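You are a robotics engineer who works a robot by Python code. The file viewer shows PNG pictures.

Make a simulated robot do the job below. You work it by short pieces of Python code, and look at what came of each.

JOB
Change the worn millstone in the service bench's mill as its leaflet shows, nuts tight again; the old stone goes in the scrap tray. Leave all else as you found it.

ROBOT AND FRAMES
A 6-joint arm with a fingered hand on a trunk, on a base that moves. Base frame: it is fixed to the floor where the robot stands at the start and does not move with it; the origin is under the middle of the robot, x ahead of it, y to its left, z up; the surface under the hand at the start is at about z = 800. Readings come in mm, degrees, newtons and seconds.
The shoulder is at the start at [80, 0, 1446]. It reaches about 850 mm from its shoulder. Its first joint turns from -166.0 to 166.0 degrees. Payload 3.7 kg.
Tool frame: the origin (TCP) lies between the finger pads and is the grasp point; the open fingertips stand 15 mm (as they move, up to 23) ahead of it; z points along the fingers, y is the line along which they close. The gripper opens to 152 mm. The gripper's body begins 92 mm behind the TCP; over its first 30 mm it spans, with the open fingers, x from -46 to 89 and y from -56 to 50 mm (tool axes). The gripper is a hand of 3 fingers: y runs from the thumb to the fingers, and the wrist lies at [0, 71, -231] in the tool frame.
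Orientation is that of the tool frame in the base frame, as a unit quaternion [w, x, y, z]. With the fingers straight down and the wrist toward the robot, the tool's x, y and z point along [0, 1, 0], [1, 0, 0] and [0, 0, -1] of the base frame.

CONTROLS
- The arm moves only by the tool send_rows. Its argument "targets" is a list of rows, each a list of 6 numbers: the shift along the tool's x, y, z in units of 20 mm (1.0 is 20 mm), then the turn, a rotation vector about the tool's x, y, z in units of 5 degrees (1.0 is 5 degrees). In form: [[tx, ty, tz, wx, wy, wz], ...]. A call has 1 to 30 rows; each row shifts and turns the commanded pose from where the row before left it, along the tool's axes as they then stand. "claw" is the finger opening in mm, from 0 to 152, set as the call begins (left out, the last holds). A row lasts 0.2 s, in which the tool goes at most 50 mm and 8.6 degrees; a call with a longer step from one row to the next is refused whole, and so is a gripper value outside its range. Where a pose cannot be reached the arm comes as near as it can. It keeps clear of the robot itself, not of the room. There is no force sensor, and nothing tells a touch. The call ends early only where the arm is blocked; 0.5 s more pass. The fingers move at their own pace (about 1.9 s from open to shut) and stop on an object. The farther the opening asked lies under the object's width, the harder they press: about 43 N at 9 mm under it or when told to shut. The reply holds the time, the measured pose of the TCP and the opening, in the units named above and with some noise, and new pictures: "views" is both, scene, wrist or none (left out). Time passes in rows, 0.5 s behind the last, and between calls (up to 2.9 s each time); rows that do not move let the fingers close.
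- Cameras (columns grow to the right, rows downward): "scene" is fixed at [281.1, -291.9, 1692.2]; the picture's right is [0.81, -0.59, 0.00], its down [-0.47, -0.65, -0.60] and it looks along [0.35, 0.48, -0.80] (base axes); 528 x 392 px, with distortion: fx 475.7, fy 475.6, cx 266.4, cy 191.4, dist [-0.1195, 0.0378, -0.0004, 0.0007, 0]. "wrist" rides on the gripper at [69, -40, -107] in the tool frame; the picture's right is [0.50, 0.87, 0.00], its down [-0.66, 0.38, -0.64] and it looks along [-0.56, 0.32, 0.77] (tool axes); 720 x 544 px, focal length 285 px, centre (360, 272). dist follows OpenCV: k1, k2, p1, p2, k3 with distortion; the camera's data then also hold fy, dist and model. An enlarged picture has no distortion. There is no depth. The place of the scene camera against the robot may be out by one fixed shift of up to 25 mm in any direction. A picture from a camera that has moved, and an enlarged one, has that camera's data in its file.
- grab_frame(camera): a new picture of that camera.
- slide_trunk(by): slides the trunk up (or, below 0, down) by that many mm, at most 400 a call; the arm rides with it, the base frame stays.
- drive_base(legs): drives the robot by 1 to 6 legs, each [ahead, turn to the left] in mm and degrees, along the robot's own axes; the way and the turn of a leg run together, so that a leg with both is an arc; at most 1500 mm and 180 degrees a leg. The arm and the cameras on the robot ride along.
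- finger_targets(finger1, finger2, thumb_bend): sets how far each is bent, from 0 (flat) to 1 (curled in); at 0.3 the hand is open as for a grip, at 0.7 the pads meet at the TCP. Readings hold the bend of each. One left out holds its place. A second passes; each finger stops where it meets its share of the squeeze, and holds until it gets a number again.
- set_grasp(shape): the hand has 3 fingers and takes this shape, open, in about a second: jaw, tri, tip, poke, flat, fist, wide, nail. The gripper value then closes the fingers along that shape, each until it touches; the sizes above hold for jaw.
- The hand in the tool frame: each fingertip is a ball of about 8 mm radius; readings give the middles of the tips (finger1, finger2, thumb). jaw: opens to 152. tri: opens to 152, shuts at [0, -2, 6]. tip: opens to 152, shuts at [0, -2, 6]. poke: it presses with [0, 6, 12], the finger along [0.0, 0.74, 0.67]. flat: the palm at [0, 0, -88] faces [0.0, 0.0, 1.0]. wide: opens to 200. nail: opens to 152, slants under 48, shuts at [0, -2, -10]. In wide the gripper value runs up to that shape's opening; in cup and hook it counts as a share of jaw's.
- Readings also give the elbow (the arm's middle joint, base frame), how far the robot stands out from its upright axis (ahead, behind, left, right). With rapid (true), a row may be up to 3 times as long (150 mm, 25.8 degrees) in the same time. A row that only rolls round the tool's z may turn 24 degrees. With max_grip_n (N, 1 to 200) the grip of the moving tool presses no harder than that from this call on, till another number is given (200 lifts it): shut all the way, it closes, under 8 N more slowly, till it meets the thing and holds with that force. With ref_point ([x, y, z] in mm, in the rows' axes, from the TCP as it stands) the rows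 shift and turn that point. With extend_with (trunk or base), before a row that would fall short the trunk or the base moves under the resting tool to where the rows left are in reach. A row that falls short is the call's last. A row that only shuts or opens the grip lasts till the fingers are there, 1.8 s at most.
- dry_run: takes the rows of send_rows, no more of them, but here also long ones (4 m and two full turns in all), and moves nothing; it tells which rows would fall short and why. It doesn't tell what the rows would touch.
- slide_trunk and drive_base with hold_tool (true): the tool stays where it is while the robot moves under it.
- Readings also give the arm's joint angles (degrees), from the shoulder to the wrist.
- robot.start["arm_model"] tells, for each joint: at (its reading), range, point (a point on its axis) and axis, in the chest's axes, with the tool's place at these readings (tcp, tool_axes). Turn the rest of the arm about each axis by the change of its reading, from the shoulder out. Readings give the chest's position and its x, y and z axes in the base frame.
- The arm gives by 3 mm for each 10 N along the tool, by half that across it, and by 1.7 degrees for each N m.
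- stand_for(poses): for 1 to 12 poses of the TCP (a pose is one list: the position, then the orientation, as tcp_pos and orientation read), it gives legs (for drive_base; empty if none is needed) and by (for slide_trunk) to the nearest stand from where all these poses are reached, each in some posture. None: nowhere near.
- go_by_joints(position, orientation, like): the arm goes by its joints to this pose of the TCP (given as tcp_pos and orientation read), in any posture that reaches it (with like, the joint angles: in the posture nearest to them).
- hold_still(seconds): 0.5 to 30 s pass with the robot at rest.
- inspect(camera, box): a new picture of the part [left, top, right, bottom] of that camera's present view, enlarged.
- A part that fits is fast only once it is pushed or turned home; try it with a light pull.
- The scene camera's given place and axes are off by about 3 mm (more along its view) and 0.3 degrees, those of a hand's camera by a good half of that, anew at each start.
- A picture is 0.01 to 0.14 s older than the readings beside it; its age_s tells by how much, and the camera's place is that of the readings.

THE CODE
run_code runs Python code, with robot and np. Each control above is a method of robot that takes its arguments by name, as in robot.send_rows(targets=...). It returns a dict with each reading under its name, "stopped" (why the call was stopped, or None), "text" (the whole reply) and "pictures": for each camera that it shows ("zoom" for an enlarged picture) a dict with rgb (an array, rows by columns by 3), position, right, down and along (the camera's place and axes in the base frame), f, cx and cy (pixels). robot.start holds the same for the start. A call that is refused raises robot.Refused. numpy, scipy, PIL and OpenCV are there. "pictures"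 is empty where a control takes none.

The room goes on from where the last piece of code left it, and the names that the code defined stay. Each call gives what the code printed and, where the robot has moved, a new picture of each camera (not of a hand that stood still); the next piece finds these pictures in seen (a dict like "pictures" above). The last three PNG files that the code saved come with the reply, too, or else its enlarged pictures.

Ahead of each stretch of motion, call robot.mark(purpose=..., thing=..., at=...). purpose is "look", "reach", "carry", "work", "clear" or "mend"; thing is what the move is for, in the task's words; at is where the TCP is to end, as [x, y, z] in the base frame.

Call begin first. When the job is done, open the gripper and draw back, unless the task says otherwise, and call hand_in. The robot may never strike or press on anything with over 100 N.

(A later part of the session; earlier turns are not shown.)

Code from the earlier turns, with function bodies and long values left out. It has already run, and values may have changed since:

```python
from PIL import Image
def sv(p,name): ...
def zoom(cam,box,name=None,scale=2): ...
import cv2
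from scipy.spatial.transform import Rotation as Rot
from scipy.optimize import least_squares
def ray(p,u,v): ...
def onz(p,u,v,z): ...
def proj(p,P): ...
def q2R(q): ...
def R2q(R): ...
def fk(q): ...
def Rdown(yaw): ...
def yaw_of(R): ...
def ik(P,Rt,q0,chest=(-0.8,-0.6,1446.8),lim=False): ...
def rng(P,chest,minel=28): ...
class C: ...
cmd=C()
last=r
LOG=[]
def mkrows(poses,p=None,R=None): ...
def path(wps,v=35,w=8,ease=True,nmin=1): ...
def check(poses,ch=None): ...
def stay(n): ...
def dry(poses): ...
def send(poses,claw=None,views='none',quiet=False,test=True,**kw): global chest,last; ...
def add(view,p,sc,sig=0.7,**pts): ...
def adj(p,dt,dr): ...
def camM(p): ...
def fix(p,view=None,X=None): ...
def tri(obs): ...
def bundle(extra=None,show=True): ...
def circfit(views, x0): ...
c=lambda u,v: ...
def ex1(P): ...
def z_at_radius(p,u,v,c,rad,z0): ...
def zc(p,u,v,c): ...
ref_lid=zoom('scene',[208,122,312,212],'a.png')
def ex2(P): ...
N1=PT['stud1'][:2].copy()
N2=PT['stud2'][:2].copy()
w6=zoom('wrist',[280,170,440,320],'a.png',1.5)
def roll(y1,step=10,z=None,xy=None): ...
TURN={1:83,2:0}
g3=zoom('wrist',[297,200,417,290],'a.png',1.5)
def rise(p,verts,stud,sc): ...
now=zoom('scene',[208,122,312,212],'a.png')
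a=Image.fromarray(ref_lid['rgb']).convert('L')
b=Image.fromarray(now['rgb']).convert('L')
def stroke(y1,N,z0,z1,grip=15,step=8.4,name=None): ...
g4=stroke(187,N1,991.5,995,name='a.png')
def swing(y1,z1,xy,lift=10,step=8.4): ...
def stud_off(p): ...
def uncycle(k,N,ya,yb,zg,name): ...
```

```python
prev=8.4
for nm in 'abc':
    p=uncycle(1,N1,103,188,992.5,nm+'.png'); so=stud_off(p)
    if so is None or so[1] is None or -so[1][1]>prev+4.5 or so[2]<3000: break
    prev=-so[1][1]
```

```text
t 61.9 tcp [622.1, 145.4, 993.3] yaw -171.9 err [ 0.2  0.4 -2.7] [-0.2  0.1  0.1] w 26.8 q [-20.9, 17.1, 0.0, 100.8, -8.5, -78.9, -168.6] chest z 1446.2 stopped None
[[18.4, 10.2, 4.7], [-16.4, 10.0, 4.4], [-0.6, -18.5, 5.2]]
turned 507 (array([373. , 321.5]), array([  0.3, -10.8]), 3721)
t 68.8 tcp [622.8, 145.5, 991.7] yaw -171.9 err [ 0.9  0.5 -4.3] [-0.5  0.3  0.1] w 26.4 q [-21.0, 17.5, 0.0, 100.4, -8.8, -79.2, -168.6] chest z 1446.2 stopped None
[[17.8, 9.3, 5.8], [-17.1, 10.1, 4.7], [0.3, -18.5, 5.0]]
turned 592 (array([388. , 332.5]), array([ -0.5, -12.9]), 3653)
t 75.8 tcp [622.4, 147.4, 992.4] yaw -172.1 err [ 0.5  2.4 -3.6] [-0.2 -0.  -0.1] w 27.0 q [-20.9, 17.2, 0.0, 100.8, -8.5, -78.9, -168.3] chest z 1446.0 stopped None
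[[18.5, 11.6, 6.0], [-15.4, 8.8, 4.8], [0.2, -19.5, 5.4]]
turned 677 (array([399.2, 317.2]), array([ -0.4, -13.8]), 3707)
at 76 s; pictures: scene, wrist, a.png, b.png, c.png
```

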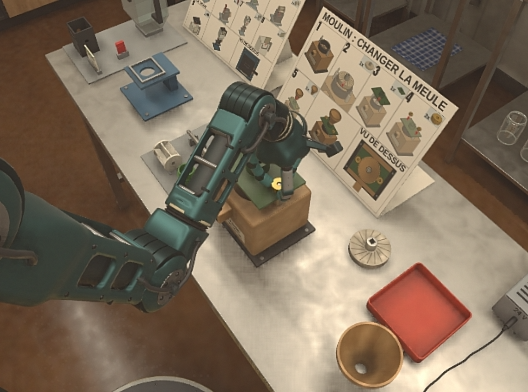

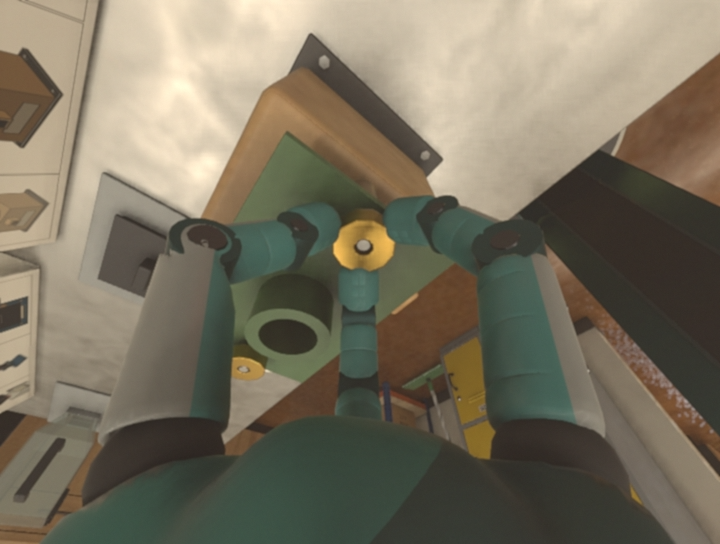

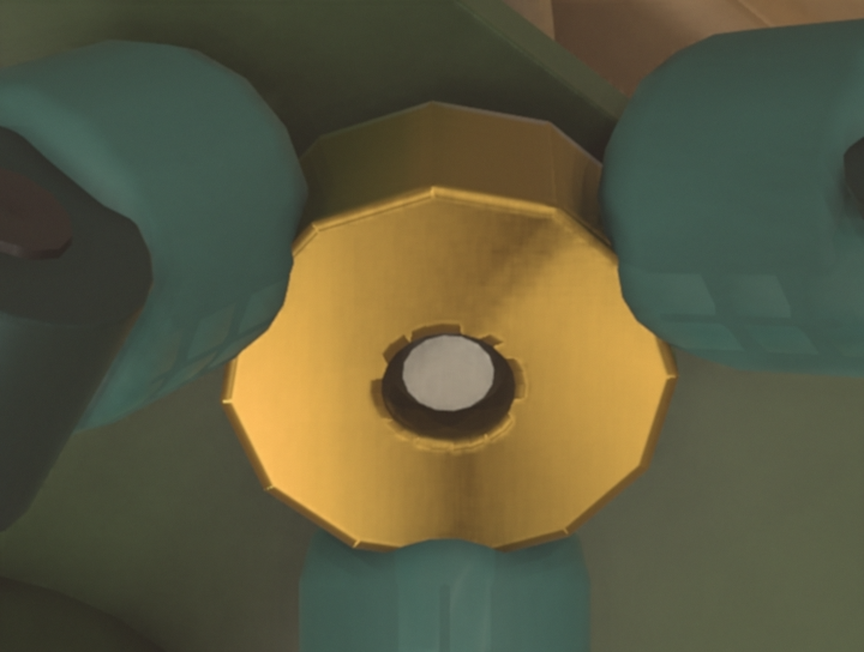

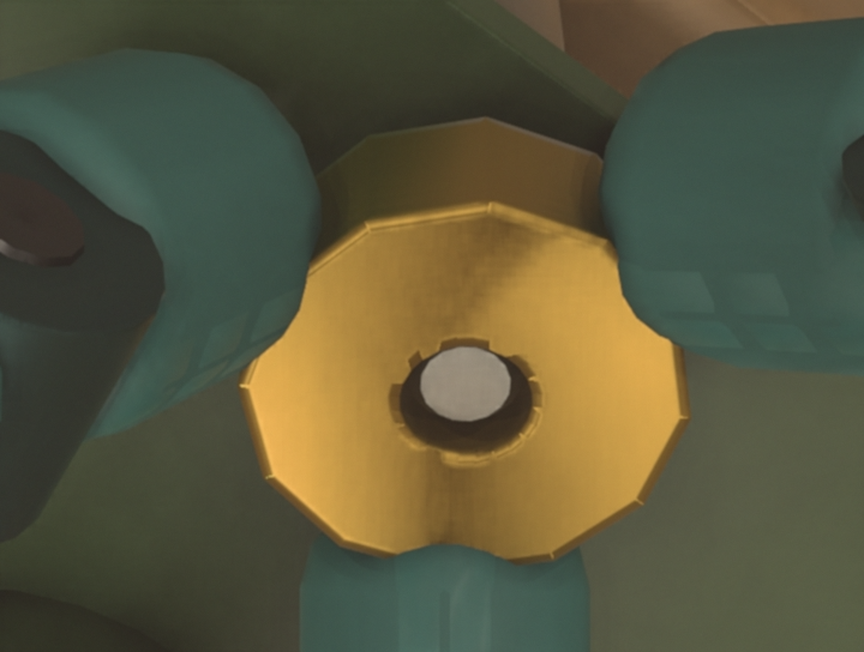

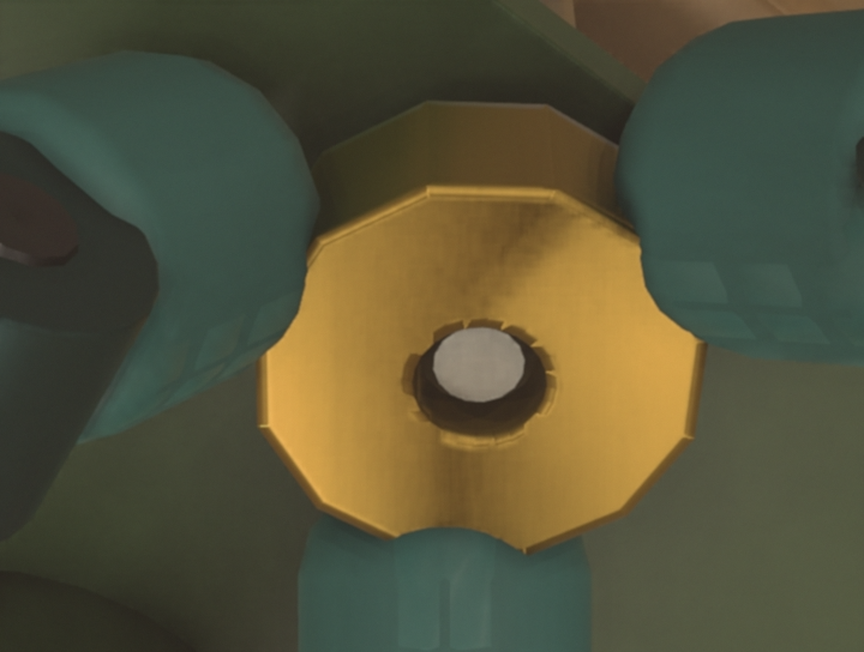

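```python
prev=13.8
for nm in 'abc':
    p=uncycle(1,N1,103,188,993.3,nm+'.png'); so=stud_off(p)
    if so is None or so[1] is None or -so[1][1]>prev+4 or so[2]<2900: break
    prev=-so[1][1]
```

```text
t 82.7 tcp [622.9, 146.9, 992.8] yaw -172.0 err [ 1.   1.9 -4. ] [-0.3  0.3  0. ] w 26.9 q [-21.1, 17.4, 0.0, 100.6, -8.7, -79.2, -168.4] chest z 1446.0 stopped None
[[19.1, 11.1, 5.9], [-17.0, 8.8, 4.4], [0.3, -18.8, 5.2]]
turned 762 (array([393.6, 317.1]), array([ -0.1, -14.8]), 3604)
t 89.6 tcp [621.6, 146.1, 993.2] yaw -172.0 err [-0.3  1.1 -3.6] [-0.3  0.4  0. ] w 25.2 q [-20.9, 17.3, 0.0, 100.8, -8.3, -79.2, -168.6] chest z 1446.3 stopped None
[[17.6, 12.2, 5.9], [-15.8, 9.7, 6.5], [-0.1, -18.6, 5.4]]
turned 847 (array([388.8, 318.6]), array([ -0.1, -16.9]), 3422)
t 96.6 tcp [623.4, 148.0, 991.5] yaw -172.3 err [ 1.5  3.  -5.3] [-0.2  0.1 -0.3] w 26.7 q [-21.1, 17.3, 0.0, 100.7, -8.9, -79.0, -168.0] chest z 1446.9 stopped None
[[19.4, 10.9, 6.2], [-16.0, 9.1, 5.0], [-0.5, -17.8, 4.2]]
turned 932 (array([400.1, 323.6]), array([ -0.5, -18.2]), 3306)
at 97 s; pictures: scene, wrist, a.png, b.png, c.png
```

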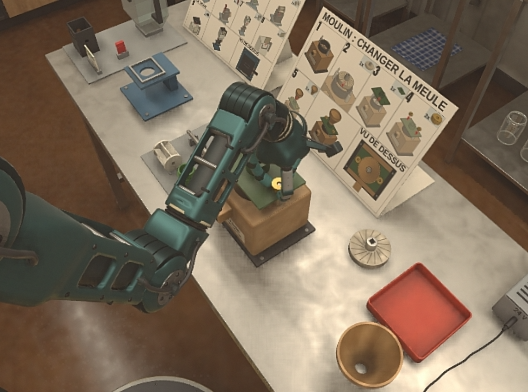

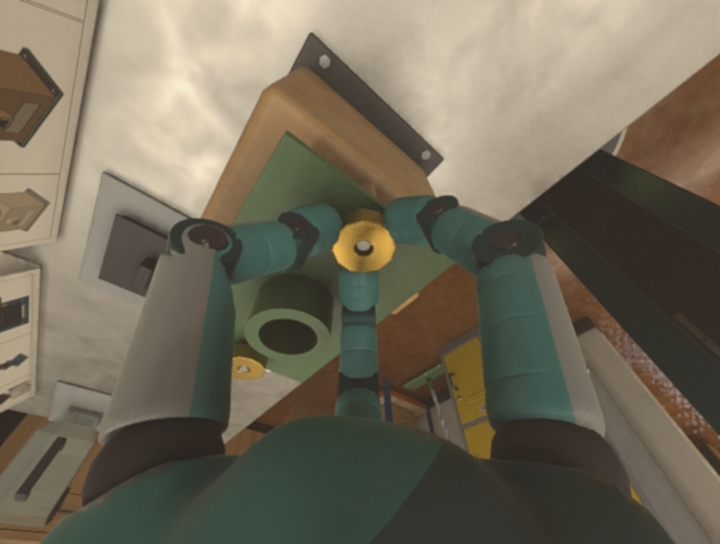

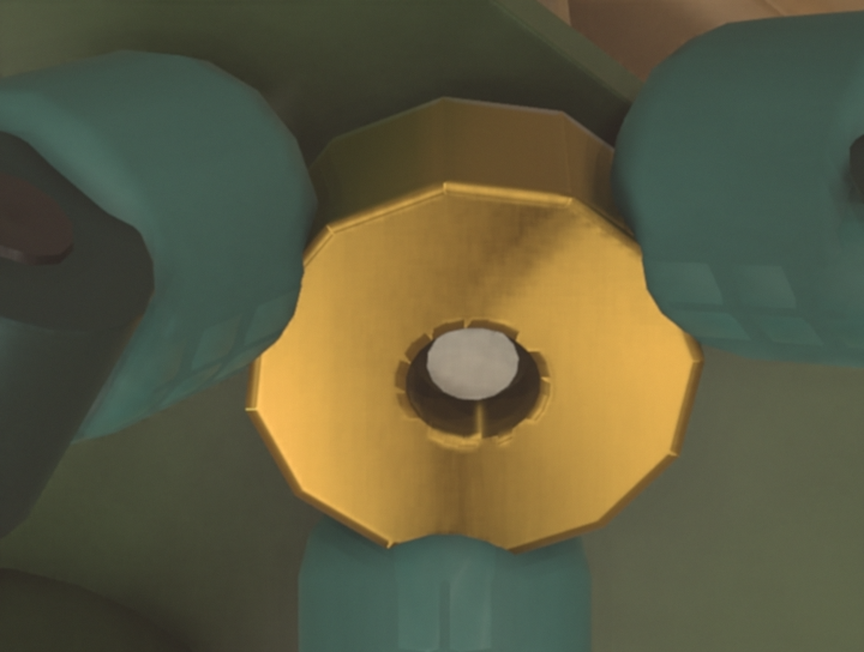

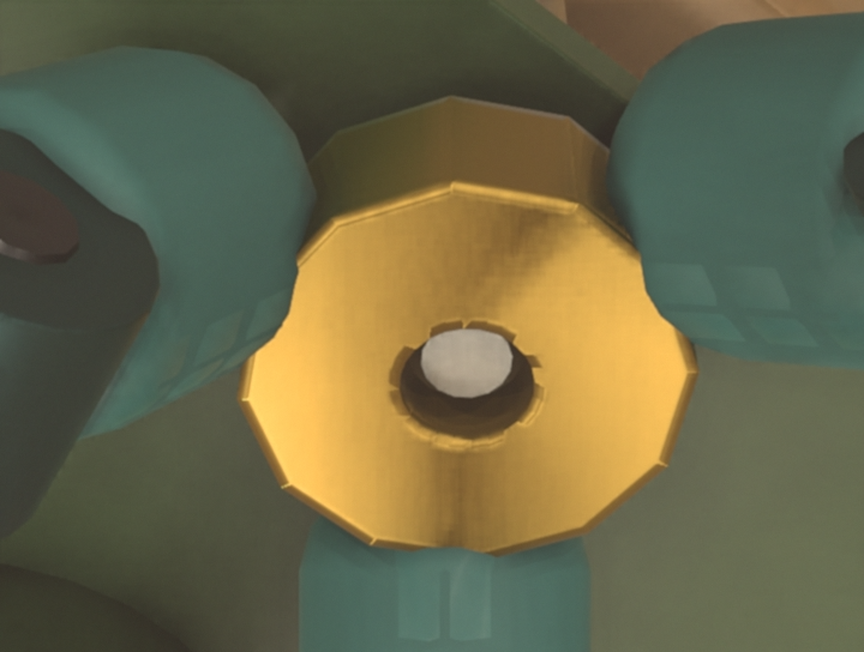

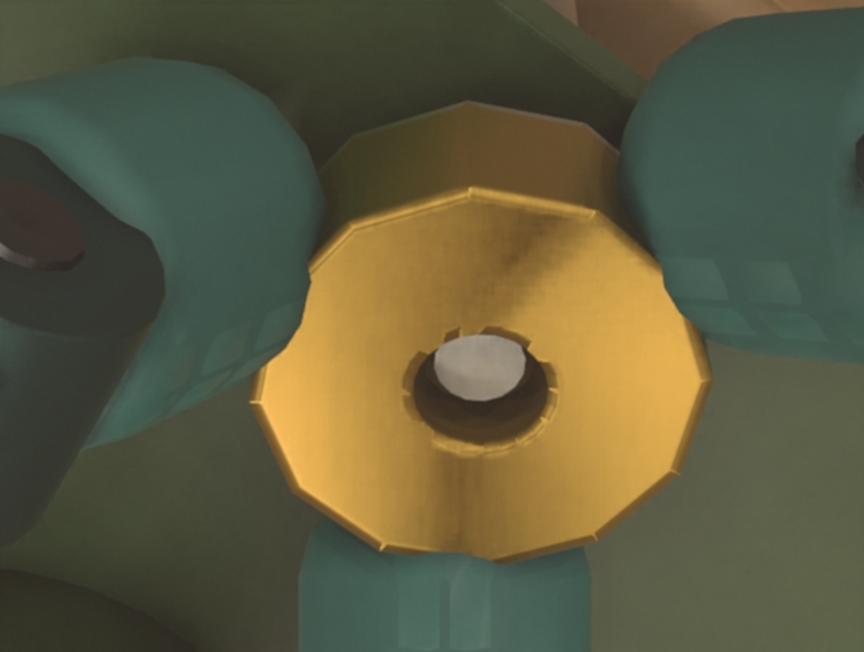

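```python
prev=3306
for nm in 'abc':
    p=uncycle(1,N1,103,188,994,nm+'.png'); so=stud_off(p)
    if so is None or so[1] is None or so[2]<prev-600: break
    prev=so[2]
```

```text
t 103.6 tcp [622.8, 147.0, 992.7] yaw -172.1 err [ 0.9  2.  -4.8] [-0.3  0.1 -0.1] w 26.1 q [-21.0, 17.5, 0.0, 100.5, -8.7, -79.1, -168.3] chest z 1447.0 stopped None
[[19.3, 11.9, 6.5], [-15.7, 9.6, 5.1], [0.0, -18.5, 4.9]]
turned 1017 (array([398.6, 325.8]), array([ -0.6, -19.1]), 3120)
t 110.8 tcp [622.8, 147.5, 992.5] yaw -172.0 err [ 0.9  2.5 -5. ] [-0.2  0.5  0. ] w 23.4 q [-20.9, 17.6, 0.0, 100.4, -8.4, -79.3, -168.5] chest z 1446.7 stopped None
[[20.0, 11.5, 5.8], [-16.4, 9.9, 6.6], [0.3, -17.4, 4.3]]
turned 1102 (array([410.7, 326.2]), array([ -0.7, -19.4]), 2994)
t 117.7 tcp [623.4, 147.7, 991.3] yaw -172.0 err [ 1.5  2.7 -6.2] [-0.3  0.3  0. ] w 25.6 q [-21.1, 17.5, 0.0, 100.4, -8.6, -79.0, -168.4] chest z 1446.8 stopped None
[[18.7, 10.9, 5.7], [-16.3, 8.9, 4.6], [0.6, -17.7, 5.1]]
turned 1187 (array([404.9, 331.7]), array([ -0.6, -21.9]), 2836)
at 118 s; pictures: scene, wrist, a.png, b.png, c.png
```

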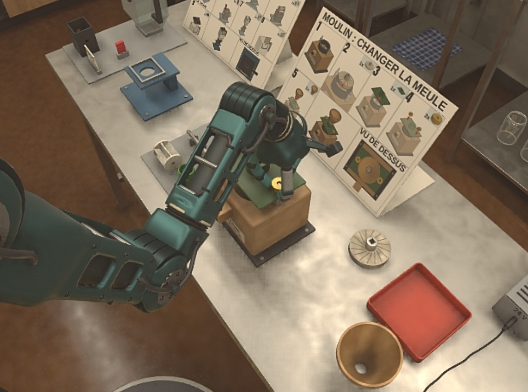

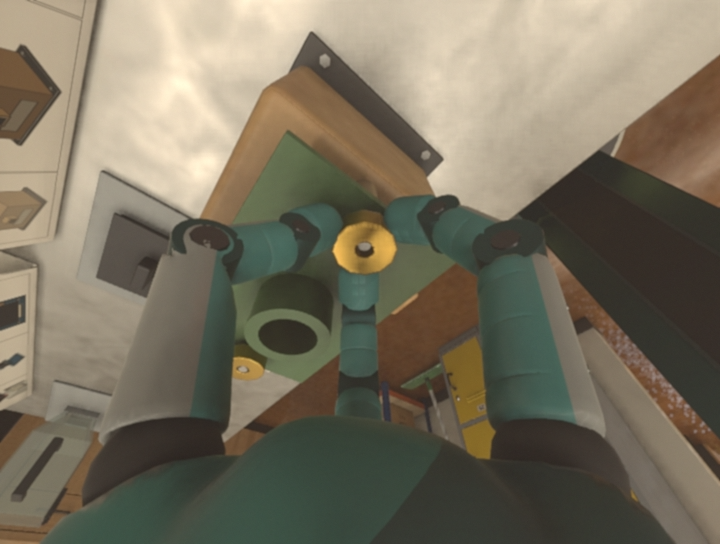

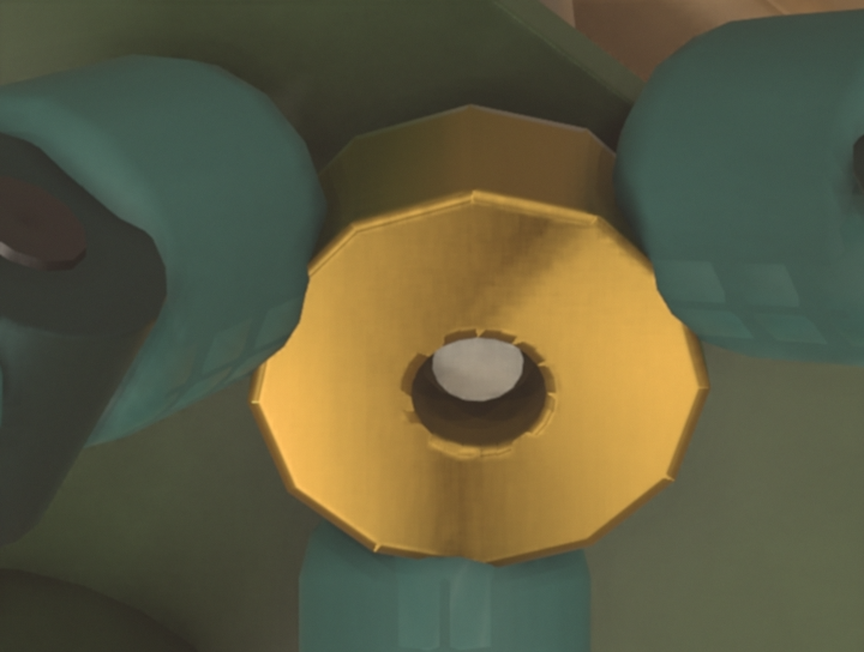

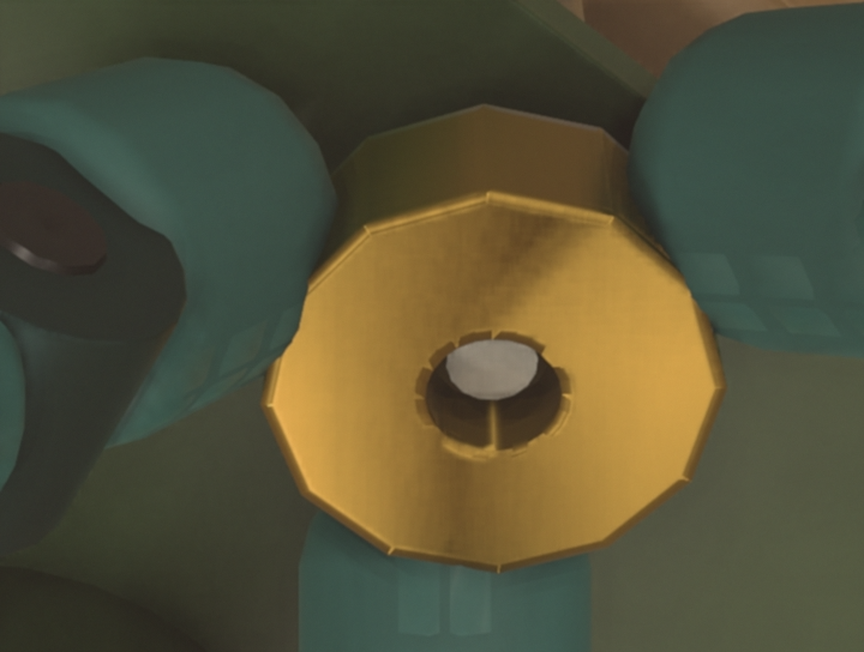

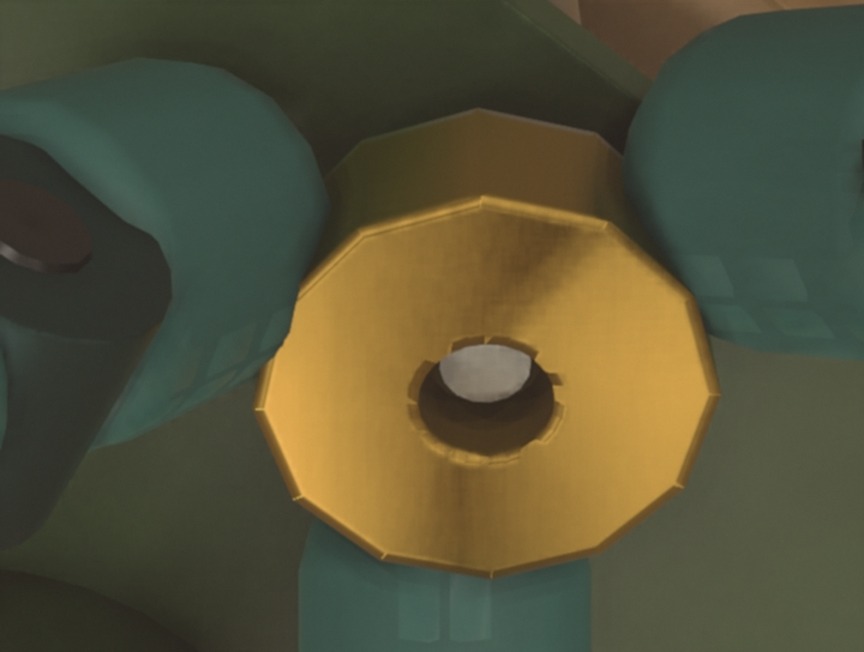

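```python
for l in LOG[10:]: print(l[0],l[1].round(1),round(l[2]),l[3].round(1),l[5])
print(last['text'])
s9=zoom('scene',[245,145,325,205],'b.png')
```

```text
23.2 [621.9 145.  990.5] 103 [-0.5  1.  -0.6] 39.9
24.3 [621.9 145.  990.5] 103 [ 1.3  0.3 -3.4] 29.5
27.2 [621.9 145.  990.5] -174 [ 1.7  3.6 -1.4] 27.3
30.8 [621.9 145.  991.5] 103 [ 0.8  0.8 -1.2] 37.8
34.1 [621.9 145.  995. ] -173 [ 1.6  1.8 -3.5] 25.5
37.7 [621.9 145.  992. ] 103 [ 2.8 -0.  -1.2] 38.6
41.0 [621.9 145.  995.5] -172 [ 0.4  2.8 -2.8] 27.4
44.6 [621.9 145.  992. ] 103 [ 1.5  0.4 -1.5] 38.1
47.9 [621.9 145.  995.5] -172 [ 0.2  3.4 -3. ] 27.3
51.5 [621.9 145.  992. ] 103 [ 0.6 -0.3 -1. ] 38.0
54.8 [621.9 145.  995.5] -172 [-0.4  0.3 -1.9] 26.6
58.4 [621.9 145.  992.5] 103 [ 1.9  1.6 -1. ] 37.9
61.9 [621.9 145.  996. ] -172 [ 0.2  0.4 -2.7] 26.8
65.6 [621.9 145.  992.5] 103 [ 0.5  0.3 -1.2] 37.1
68.8 [621.9 145.  996. ] -172 [ 0.9  0.5 -4.3] 26.4
72.5 [621.9 145.  992.5] 103 [ 1.9 -0.1 -1.7] 37.7
75.8 [621.9 145.  996. ] -172 [ 0.5  2.4 -3.6] 27.0
79.4 [621.9 145.  993.3] 103 [ 1.9 -0.5 -1.7] 37.9
82.7 [621.9 145.  996.8] -172 [ 1.   1.9 -4. ] 26.9
86.3 [621.9 145.  993.3] 103 [ 2.5  0.2 -2.2] 37.4
89.6 [621.9 145.  996.8] -172 [-0.3  1.1 -3.6] 25.2
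93.3 [621.9 145.  993.3] 103 [ 1.   0.2 -3.3] 38.4
96.6 [621.9 145.  996.8] -172 [ 1.5  3.  -5.3] 26.7
100.3 [621.9 145.  994. ] 103 [ 0.5  0.6 -2.7] 37.9
103.6 [621.9 145.  997.5] -172 [ 0.9  2.  -4.8] 26.1
107.3 [621.9 145.  994. ] 103 [ 2.6  0.7 -2.6] 39.0
110.8 [621.9 145.  997.5] -172 [ 0.9  2.5 -5. ] 23.4
114.4 [621.9 145.  994. ] 103 [ 1.   0.3 -4.2] 37.6
117.7 [621.9 145.  997.5] -172 [ 1.5  2.7 -6.2] 25.6
time: 117.7
tcp_pos: [623.4, 147.7, 991.3]
orientation: [0.004, 0.755, -0.656, 0.0]
width: 25.6
shape: jaw
bend: [0.63, 0.65, 0.64]
fingertips: [[18.7, 10.9, 5.7], [-16.3, 8.9, 4.6], [0.6, -17.7, 5.1]]
joint angles: [-21.1, 17.5, 0.0, 100.4, -8.6, -79.0, -168.4]
elbow: [325.7, 49.1, 1129.4]
joints allow a turn about the tool's z of: [80.0, 0.0]
trunk travel left (down, up): [-807.0, 33.0]
robot x, y, heading: [114.4, -0.3, 0.1]
stands out: [579.0, 268.0, 304.0, 304.0]
chest position: [115.4, 1.7, 1446.8]
chest axes: [[1.0, 0.0003, -0.0003], [-0.0003, 1.0, -0.0008], [0.0003, 0.0008, 1.0]]
at 118 s; pictures: b.png
```

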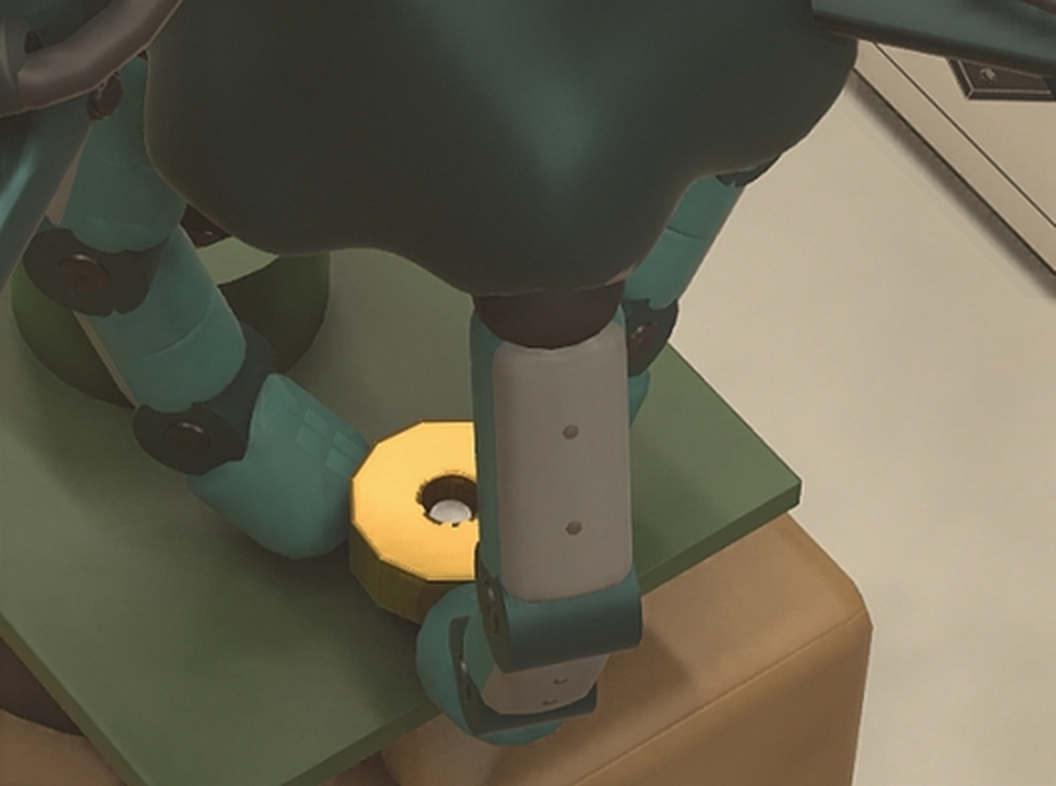

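```python
def lims(P,ch,minel=24):
    q=np.array([-20,17,0,100,-8,-79,-168.]); ok=[]; worst=[]
    for yaw in range(210,-1,-2):
        q2,e,o=ik(np.array(P,float),Rdown(yaw),q,ch)
        g=e<.3 and q2[3]>minel and q2[5]>-114.3 and q2[6]>-170.5
        if g: ok.append(yaw)
        elif ok: break
        if e<.3: q=q2
    return (ok[-1],ok[0]) if ok else None
for bx in (114,100,90,80):
    for cz in (1446.6,1479):
        print(bx,cz,[lims((*N,z),(bx,0,cz)) for N in (N1,N2) for z in (991,998,1005)])
```

```text
114 1446.6 [(102, 188), (104, 188), (106, 188), (84, 204), (82, 204), (92, 204)]
114 1479 [(92, 190), (94, 190), (96, 190), (100, 204), (96, 204), (94, 204)]
100 1446.6 [(98, 188), (100, 188), (102, 188), (96, 204), (94, 204), (90, 202)]
100 1479 [(86, 190), (88, 188), (92, 188), (110, 204), (106, 204), (104, 204)]
90 1446.6 [(94, 188), (96, 188), (100, 188), (104, 202), (100, 202), (98, 202)]
90 1479 [(80, 188), (84, 188), (88, 188), (116, 204), (112, 204), (110, 204)]
80 1446.6 [(90, 188), (94, 188), (96, 188), (110, 202), (108, 202), (106, 202)]
80 1479 [(70, 188), (78, 188), (82, 188), (122, 202), (120, 202), (116, 202)]
at 118 s; pictures: none, as the robot has not moved
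```

```python
cmd.p=cmd.p+[1.2,0.8,-3.0]
def uncycle(k,N,ya,yb,zg,name,lift=9,pull=3.5):
    r=send(stay(1)+swing(ya,zg,N,lift=lift),claw=38,quiet=True)
    e=LOG[-1][3]; 
    if abs(e[2])>1.2: cmd.p=cmd.p+[0,0,0.5*e[2]]     # slow drift between tracked and real command
    r=send(stay(1)+roll(yb,step=8.4,z=zg+pull,xy=N),claw=15,max_grip_n=15,quiet=True); TURN[k]+=yb-ya
    p=zoom('wrist',[297,195,417,285],name,1.2); so=stud_off(p)
    print('turned',TURN[k],'free err',e.round(1),'end err',LOG[-1][3].round(1),'z',r['tcp_pos'][2],'w',r['width'],so); return p,so
prev=2836
for nm in 'abc':
    p,so=uncycle(1,N1,104,188,994,nm+'.png')
    if so is None or so[1] is None or so[2]<prev-600: break
    prev=so[2]
```

```text
turned 1271 free err [ 0.3 -0.3 -0.6] end err [-1.7  0.5 -3.4] z 994.1 w 25.5 (array([364.1, 323.3]), array([  0.1, -22.8]), 2553)
turned 1355 free err [0.7 0.3 1.3] end err [-0.2  0.2 -3.5] z 994.0 w 27.9 (array([367.9, 327.4]), array([ -0.2, -23.6]), 2342)
turned 1439 free err [-0.1 -0.1 -0.8] end err [ 0.7 -0.3 -0.7] z 996.8 w 27.9 (array([379.3, 345.7]), array([ 2.4, 16.3]), 3301)
at 138 s; pictures: scene, wrist, a.png, b.png, c.png
```

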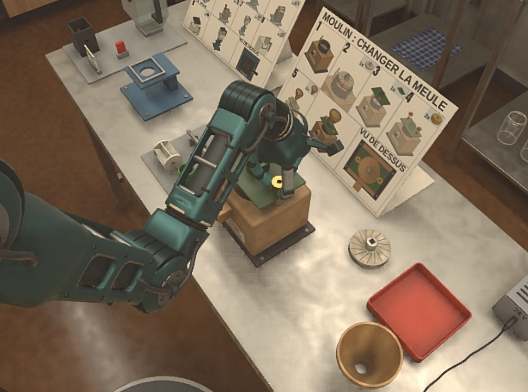

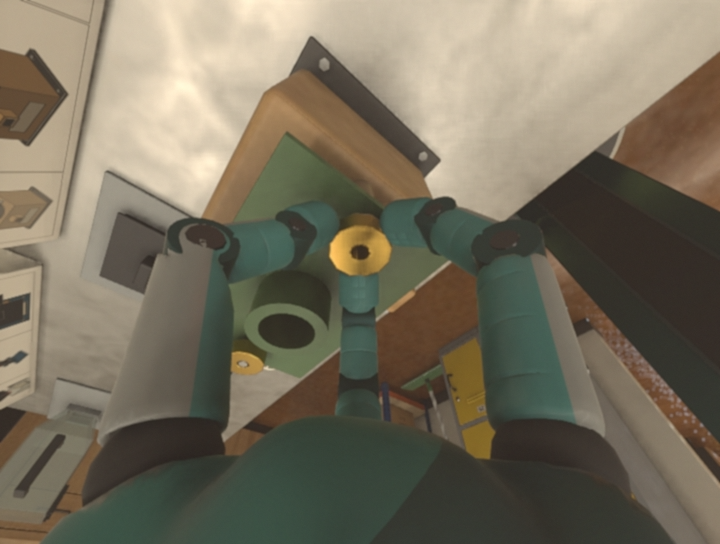

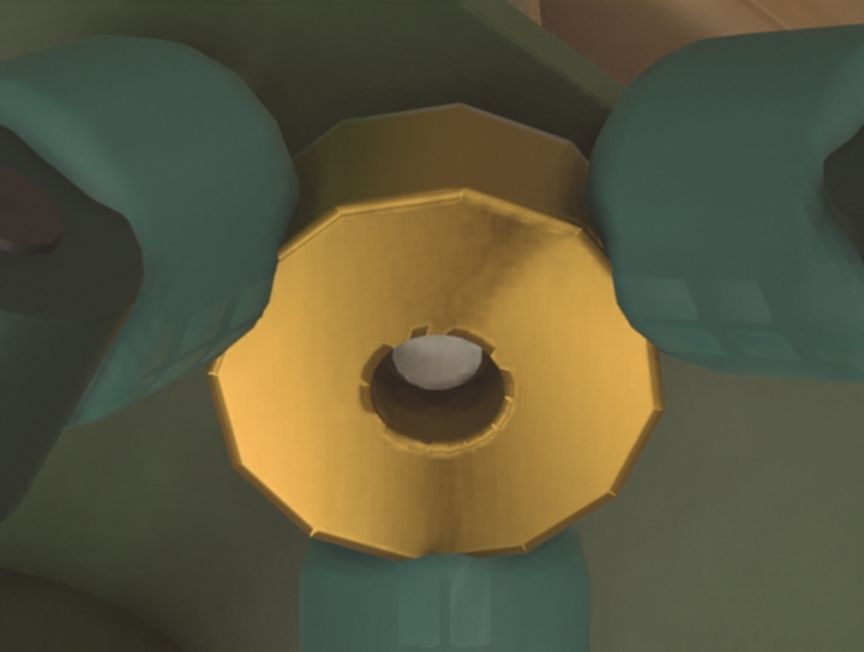

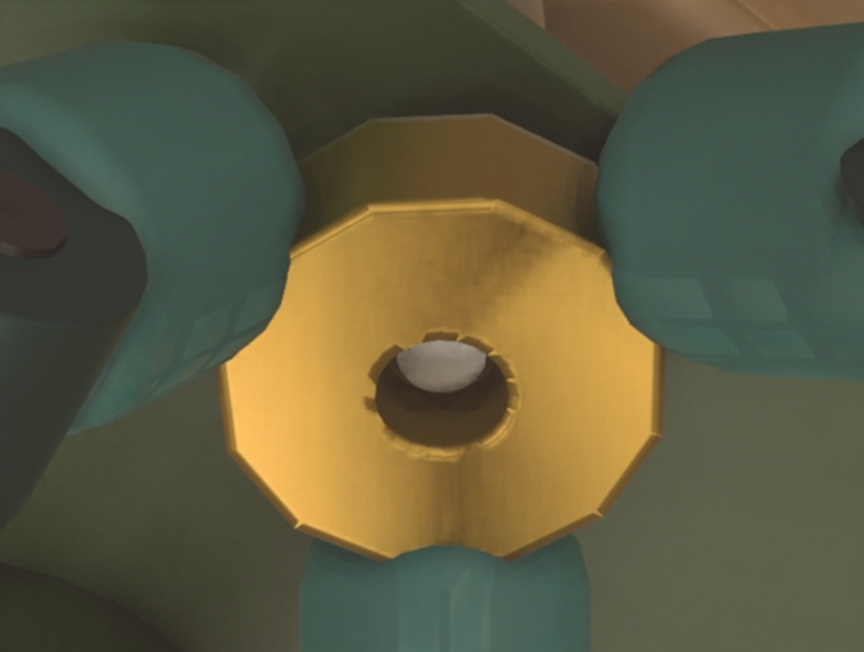

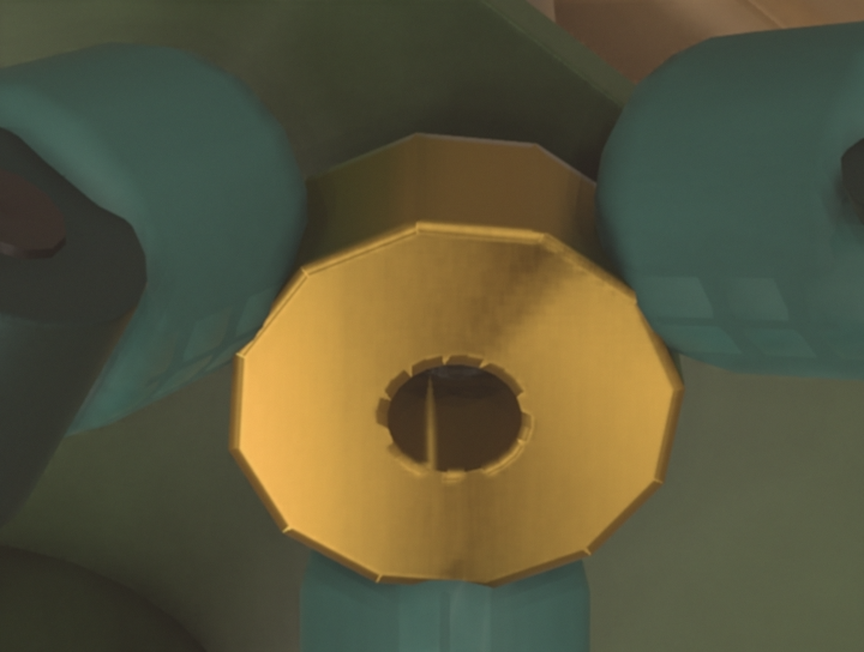

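```python
CAMP=np.array([69,-40,-107.]); 
def toolcam(p,r=None):
    """the (calibrated) picture expressed in the tool frame"""
    r=r or last; Rt=q2R(r['orientation']); T=np.array(r['tcp_pos']); f=fix(p); o=dict(f)
    o['position']=Rt.T@(f['position']-T)
    for k in ('right','down','along'): o[k]=Rt.T@f[k]
    return o
def nutpose(p,verts,sc,rad=14.75):
    t=toolcam(p)
    def f(x):
        Rn=Rot.from_rotvec([x[3],x[4],0]).as_matrix(); out=[]
        for u,v in verts:
            o,d=ray(t,u/sc,v/sc); o=Rn.T@(o-x[:3]); d=Rn.T@d; P=o-d*o[2]/d[2]; out.append(np.linalg.norm(P[:2])-rad)
        return np.r_[out,x[3]*1.0,x[4]*1.0]
    s=least_squares(f,[0,0,0,0,0]); return s.x[:3].round(2),np.degrees(s.x[3:]).round(1),np.abs(s.fun).max().round(2)
print(toolcam(p)['position'])
print(nutpose(p,[(415,223),(545,234),(637,297),(683,388),(663,483),(591,553),(493,587),(378,581),(284,531),(230,449),(235,353),(302,268)],1.2))
robot.mark(purpose='carry',thing='near nut',at=[*N1,1020])
r=send(path([(*N1,1020,188)],v=8),views='both')
n1h=zoom('wrist',[297,195,417,285],'a.png',1.5)
s10=zoom('scene',[245,140,325,200],'b.png')
```

```text
[  66.872  -39.742 -107.355]
(array([-1.08,  0.05, -0.81]), array([0.3, 0.1]), np.float64(0.16))
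t 139.7 tcp [622.5, 145.6, 1018.8] yaw -172.0 err [ 0.6  0.6 -1.2] [-0.3 -0.  -0. ] w 28.2 q [-20.9, 18.8, 0.0, 104.5, -8.6, -84.1, -169.3] chest z 1445.8 stopped None
at 140 s; pictures: scene, wrist, a.png, b.png
```

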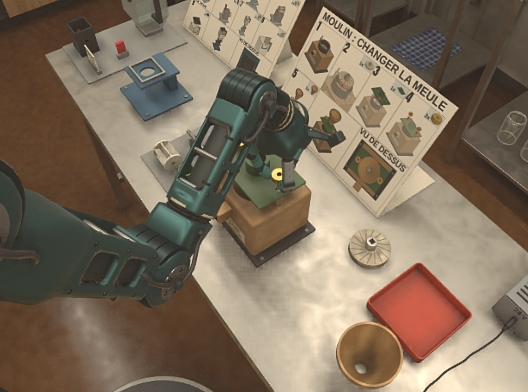

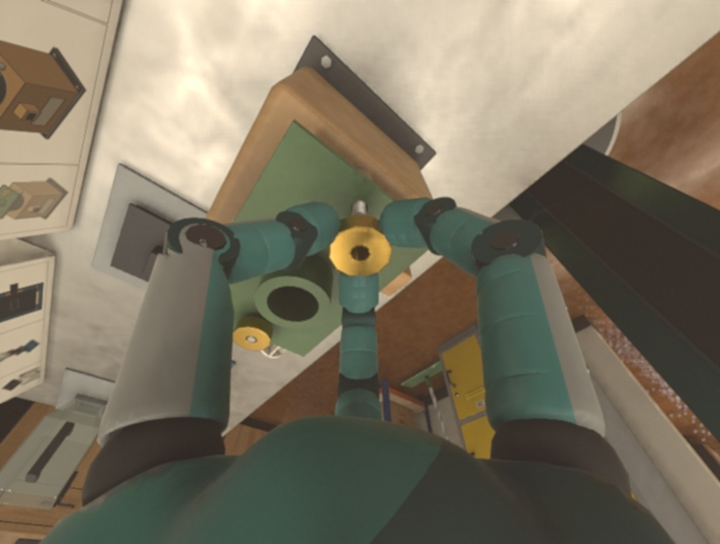

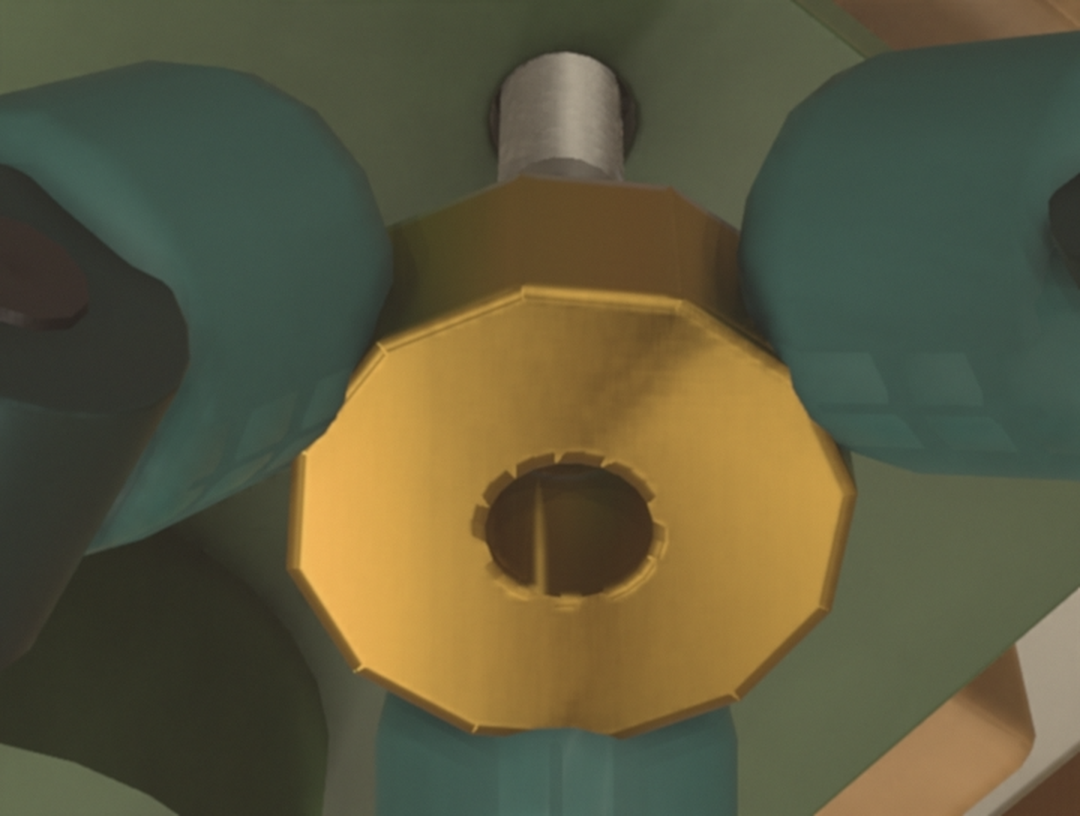

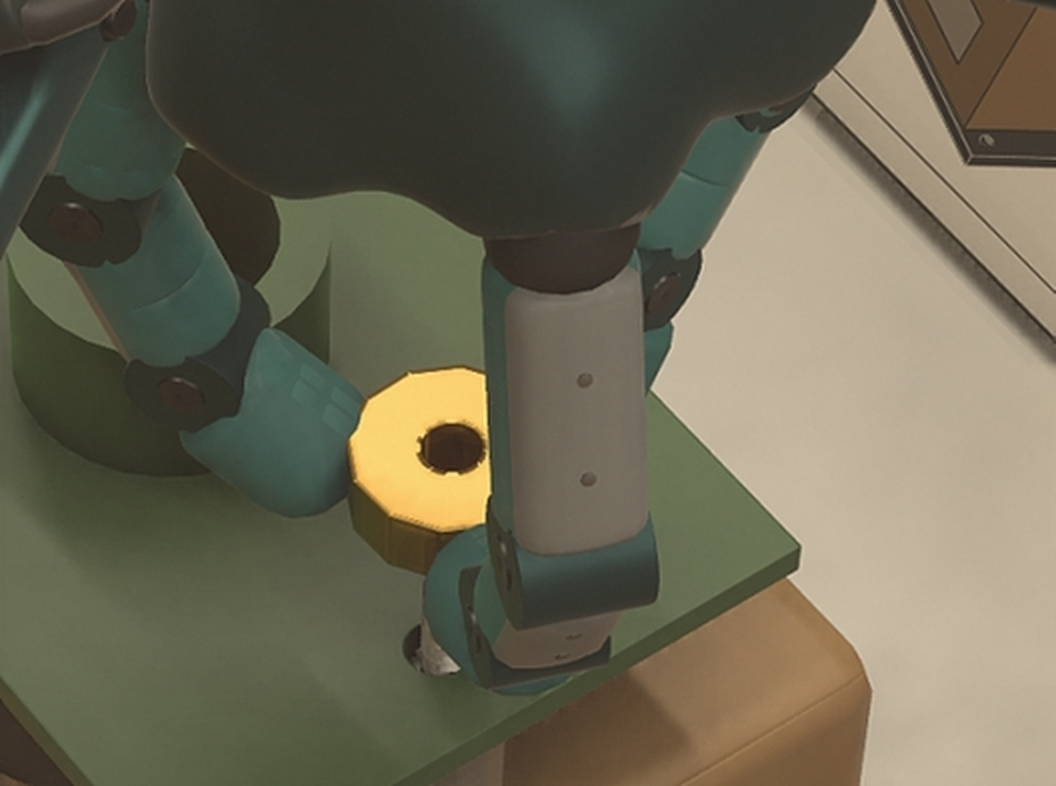

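```python
t=toolcam(n1h); V=[(523,287),(683,299),(794,372),(856,490),(831,610),(738,701),(474,731),(356,671),(288,569),(298,453),(379,343)]
c,tl,_=nutpose(n1h,V,1.5); print(c,tl)
top=onz(t,523/1.5,287/1.5,c[2]); print('nut height',zc(t,523/1.5,177/1.5,top[:2]))
P1=np.array([660,28.])
ps=path([(632,95,1022,178),(652,42,975,166),(660,28,880,160),(660,28,828,160)],v=36)+[(np.array([660,28,z]),Rdown(160)) for z in (820,816)]
for o in check(ps): print(o)
robot.mark(purpose='carry',thing='near nut',at=[660,28,815])
r=send(ps,views='both')
zoom('wrist',[280,170,440,320],'a.png',1.2)
zoom('scene',[290,225,370,290],'b.png')
```

```text
[ 0.99  0.42 -0.26] [0.7 0. ]
nut height (array([12.3, -9. , 10.5]), np.float64(0.1))
(array([ 625.,  125., 1022.]), -176, array([ -18.,   19.,  105.,   -9.,  -85., -168.]), np.float64(0.0), True)
(array([ 633.,   91., 1022.]), 177, array([ -14.,   19.,  105.,  -11.,  -85., -166.]), np.float64(0.0), True)
(array([ 643.,   63., 1005.]), 171, array([ -11.,   19.,  102.,  -13.,  -82., -163.]), np.float64(0.0), True)
(array([651.,  43., 978.]), 166, array([  -9.,   18.,   96.,  -15.,  -77., -159.]), np.float64(0.0), True)
(array([656.,  35., 945.]), 163, array([  -8.,   18.,   89.,  -17.,  -71., -155.]), np.float64(0.0), True)
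(array([659.,  30., 911.]), 161, array([  -8.,   18.,   82.,  -19.,  -64., -150.]), np.float64(0.0), True)
(array([660.,  28., 876.]), 160, array([  -7.,   18.,   74.,  -21.,  -57., -147.]), np.float64(0.0), True)
(array([660.,  28., 842.]), 160, array([  -7.,   19.,   64.,  -23.,  -49., -143.]), np.float64(0.0), True)
(array([660.,  28., 828.]), 160, array([  -7.,   20.,   60.,  -24.,  -46., -141.]), np.float64(0.0), True)
(array([660,  28, 820]), 160, array([  -7.,   21.,   57.,  -25.,  -44., -140.]), np.float64(0.0), True)
(array([660,  28, 816]), 160, array([  -7.,   21.,   56.,  -26.,  -43., -139.]), np.float64(0.0), True)
t 142.4 tcp [658.4, 26.3, 816.9] yaw 159.6 err [-1.6 -1.7  0.9] [-0.2  0.3 -0.4] w 27.2 q [-7.5, 20.7, 0.0, 56.2, -26.0, -43.5, -138.7] chest z 1445.8 stopped None
at 142 s; pictures: scene, wrist, a.png, b.png
```

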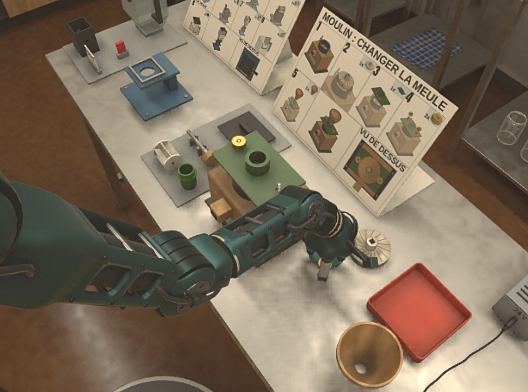

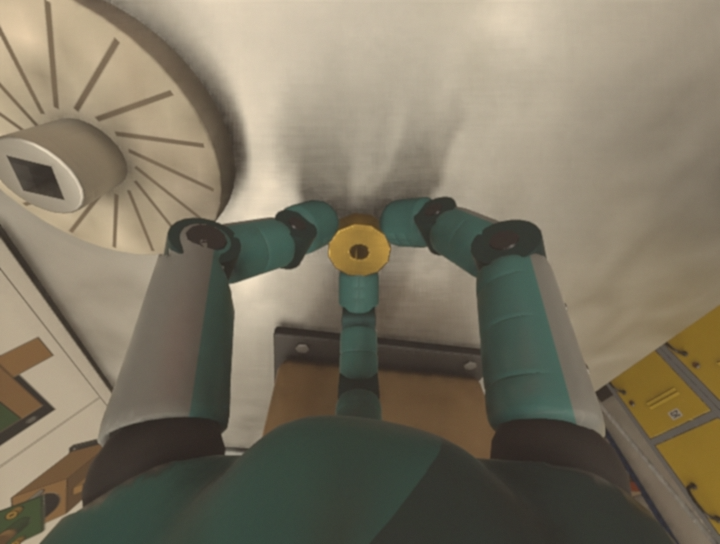

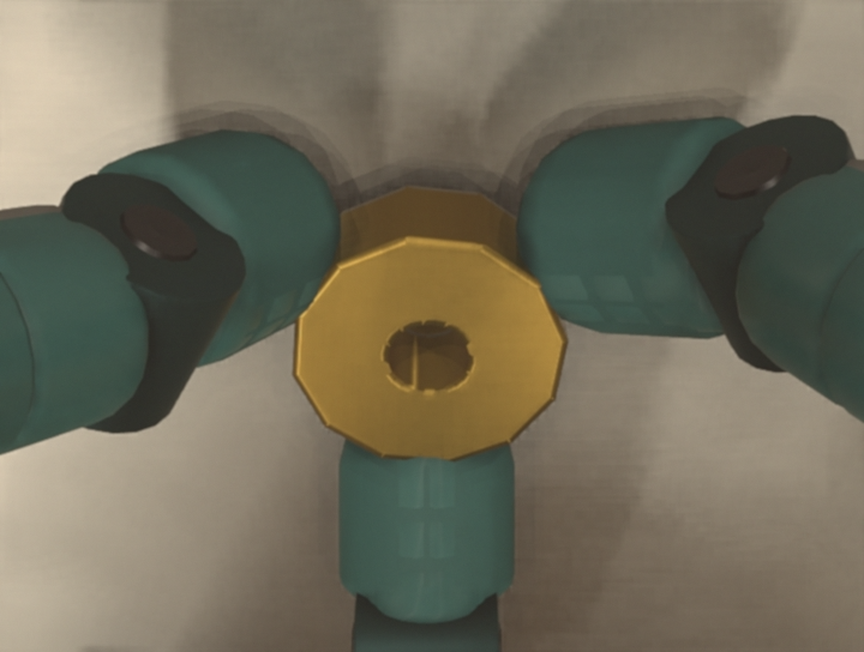

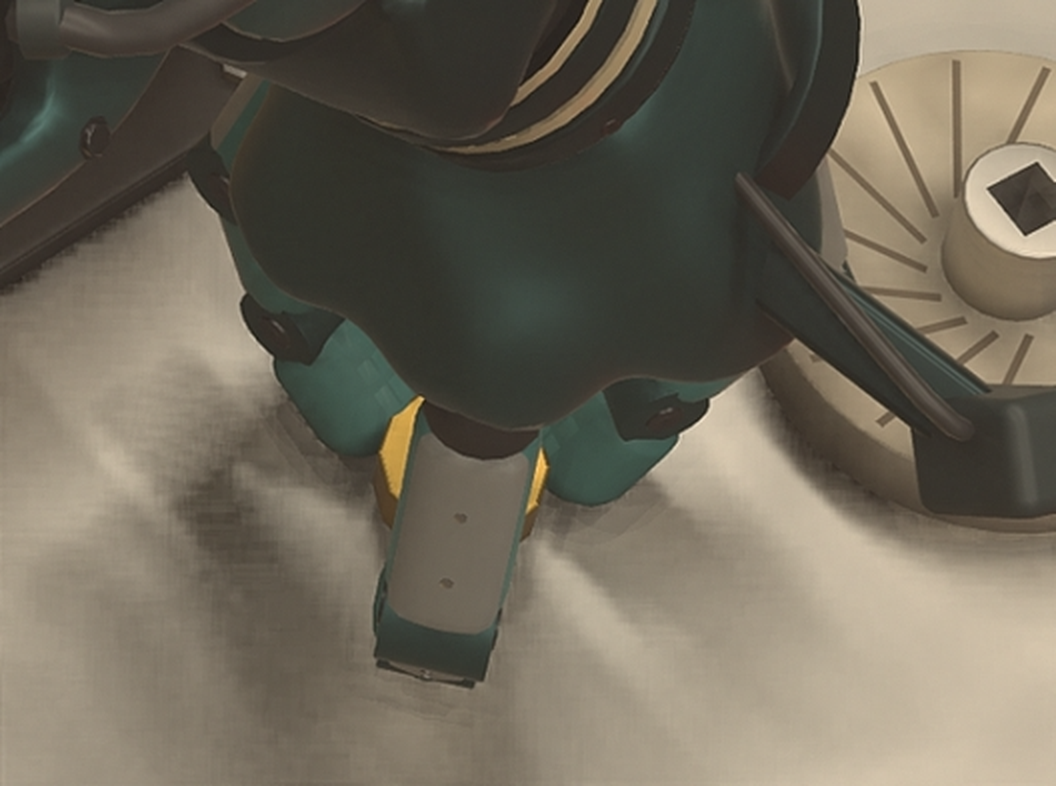

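```python
w7=zoom('wrist',[0,110,140,230],'b.png',1.5); w7b=zoom('wrist',[265,320,495,400],'c.png',1.5)
r=send([(np.array([660,28,813.2]),Rdown(160))])
robot.mark(purpose='clear',thing='near nut',at=[660,28,813.2])
r=send(stay(1),claw=42,views='both')
n1t=zoom('wrist',[280,170,440,320],'a.png',1.2); Rn1t=last
```

```text
t 143.1 tcp [657.3, 27.8, 814.2] yaw 159.8 err [-2.7 -0.2  1. ] [-0.2  0.1 -0.2] w 27.8 q [-7.5, 20.9, 0.0, 55.7, -26.2, -43.1, -138.3] chest z 1447.7 stopped None
t 144.6 tcp [657.5, 27.5, 813.7] yaw 159.6 err [-2.5 -0.5  0.5] [-0.2  0.  -0.4] w 43.1 q [-7.5, 20.9, 0.0, 55.5, -26.3, -42.9, -138.2] chest z 1447.6 stopped None
at 145 s; pictures: scene, wrist, b.png, c.png, a.png
```

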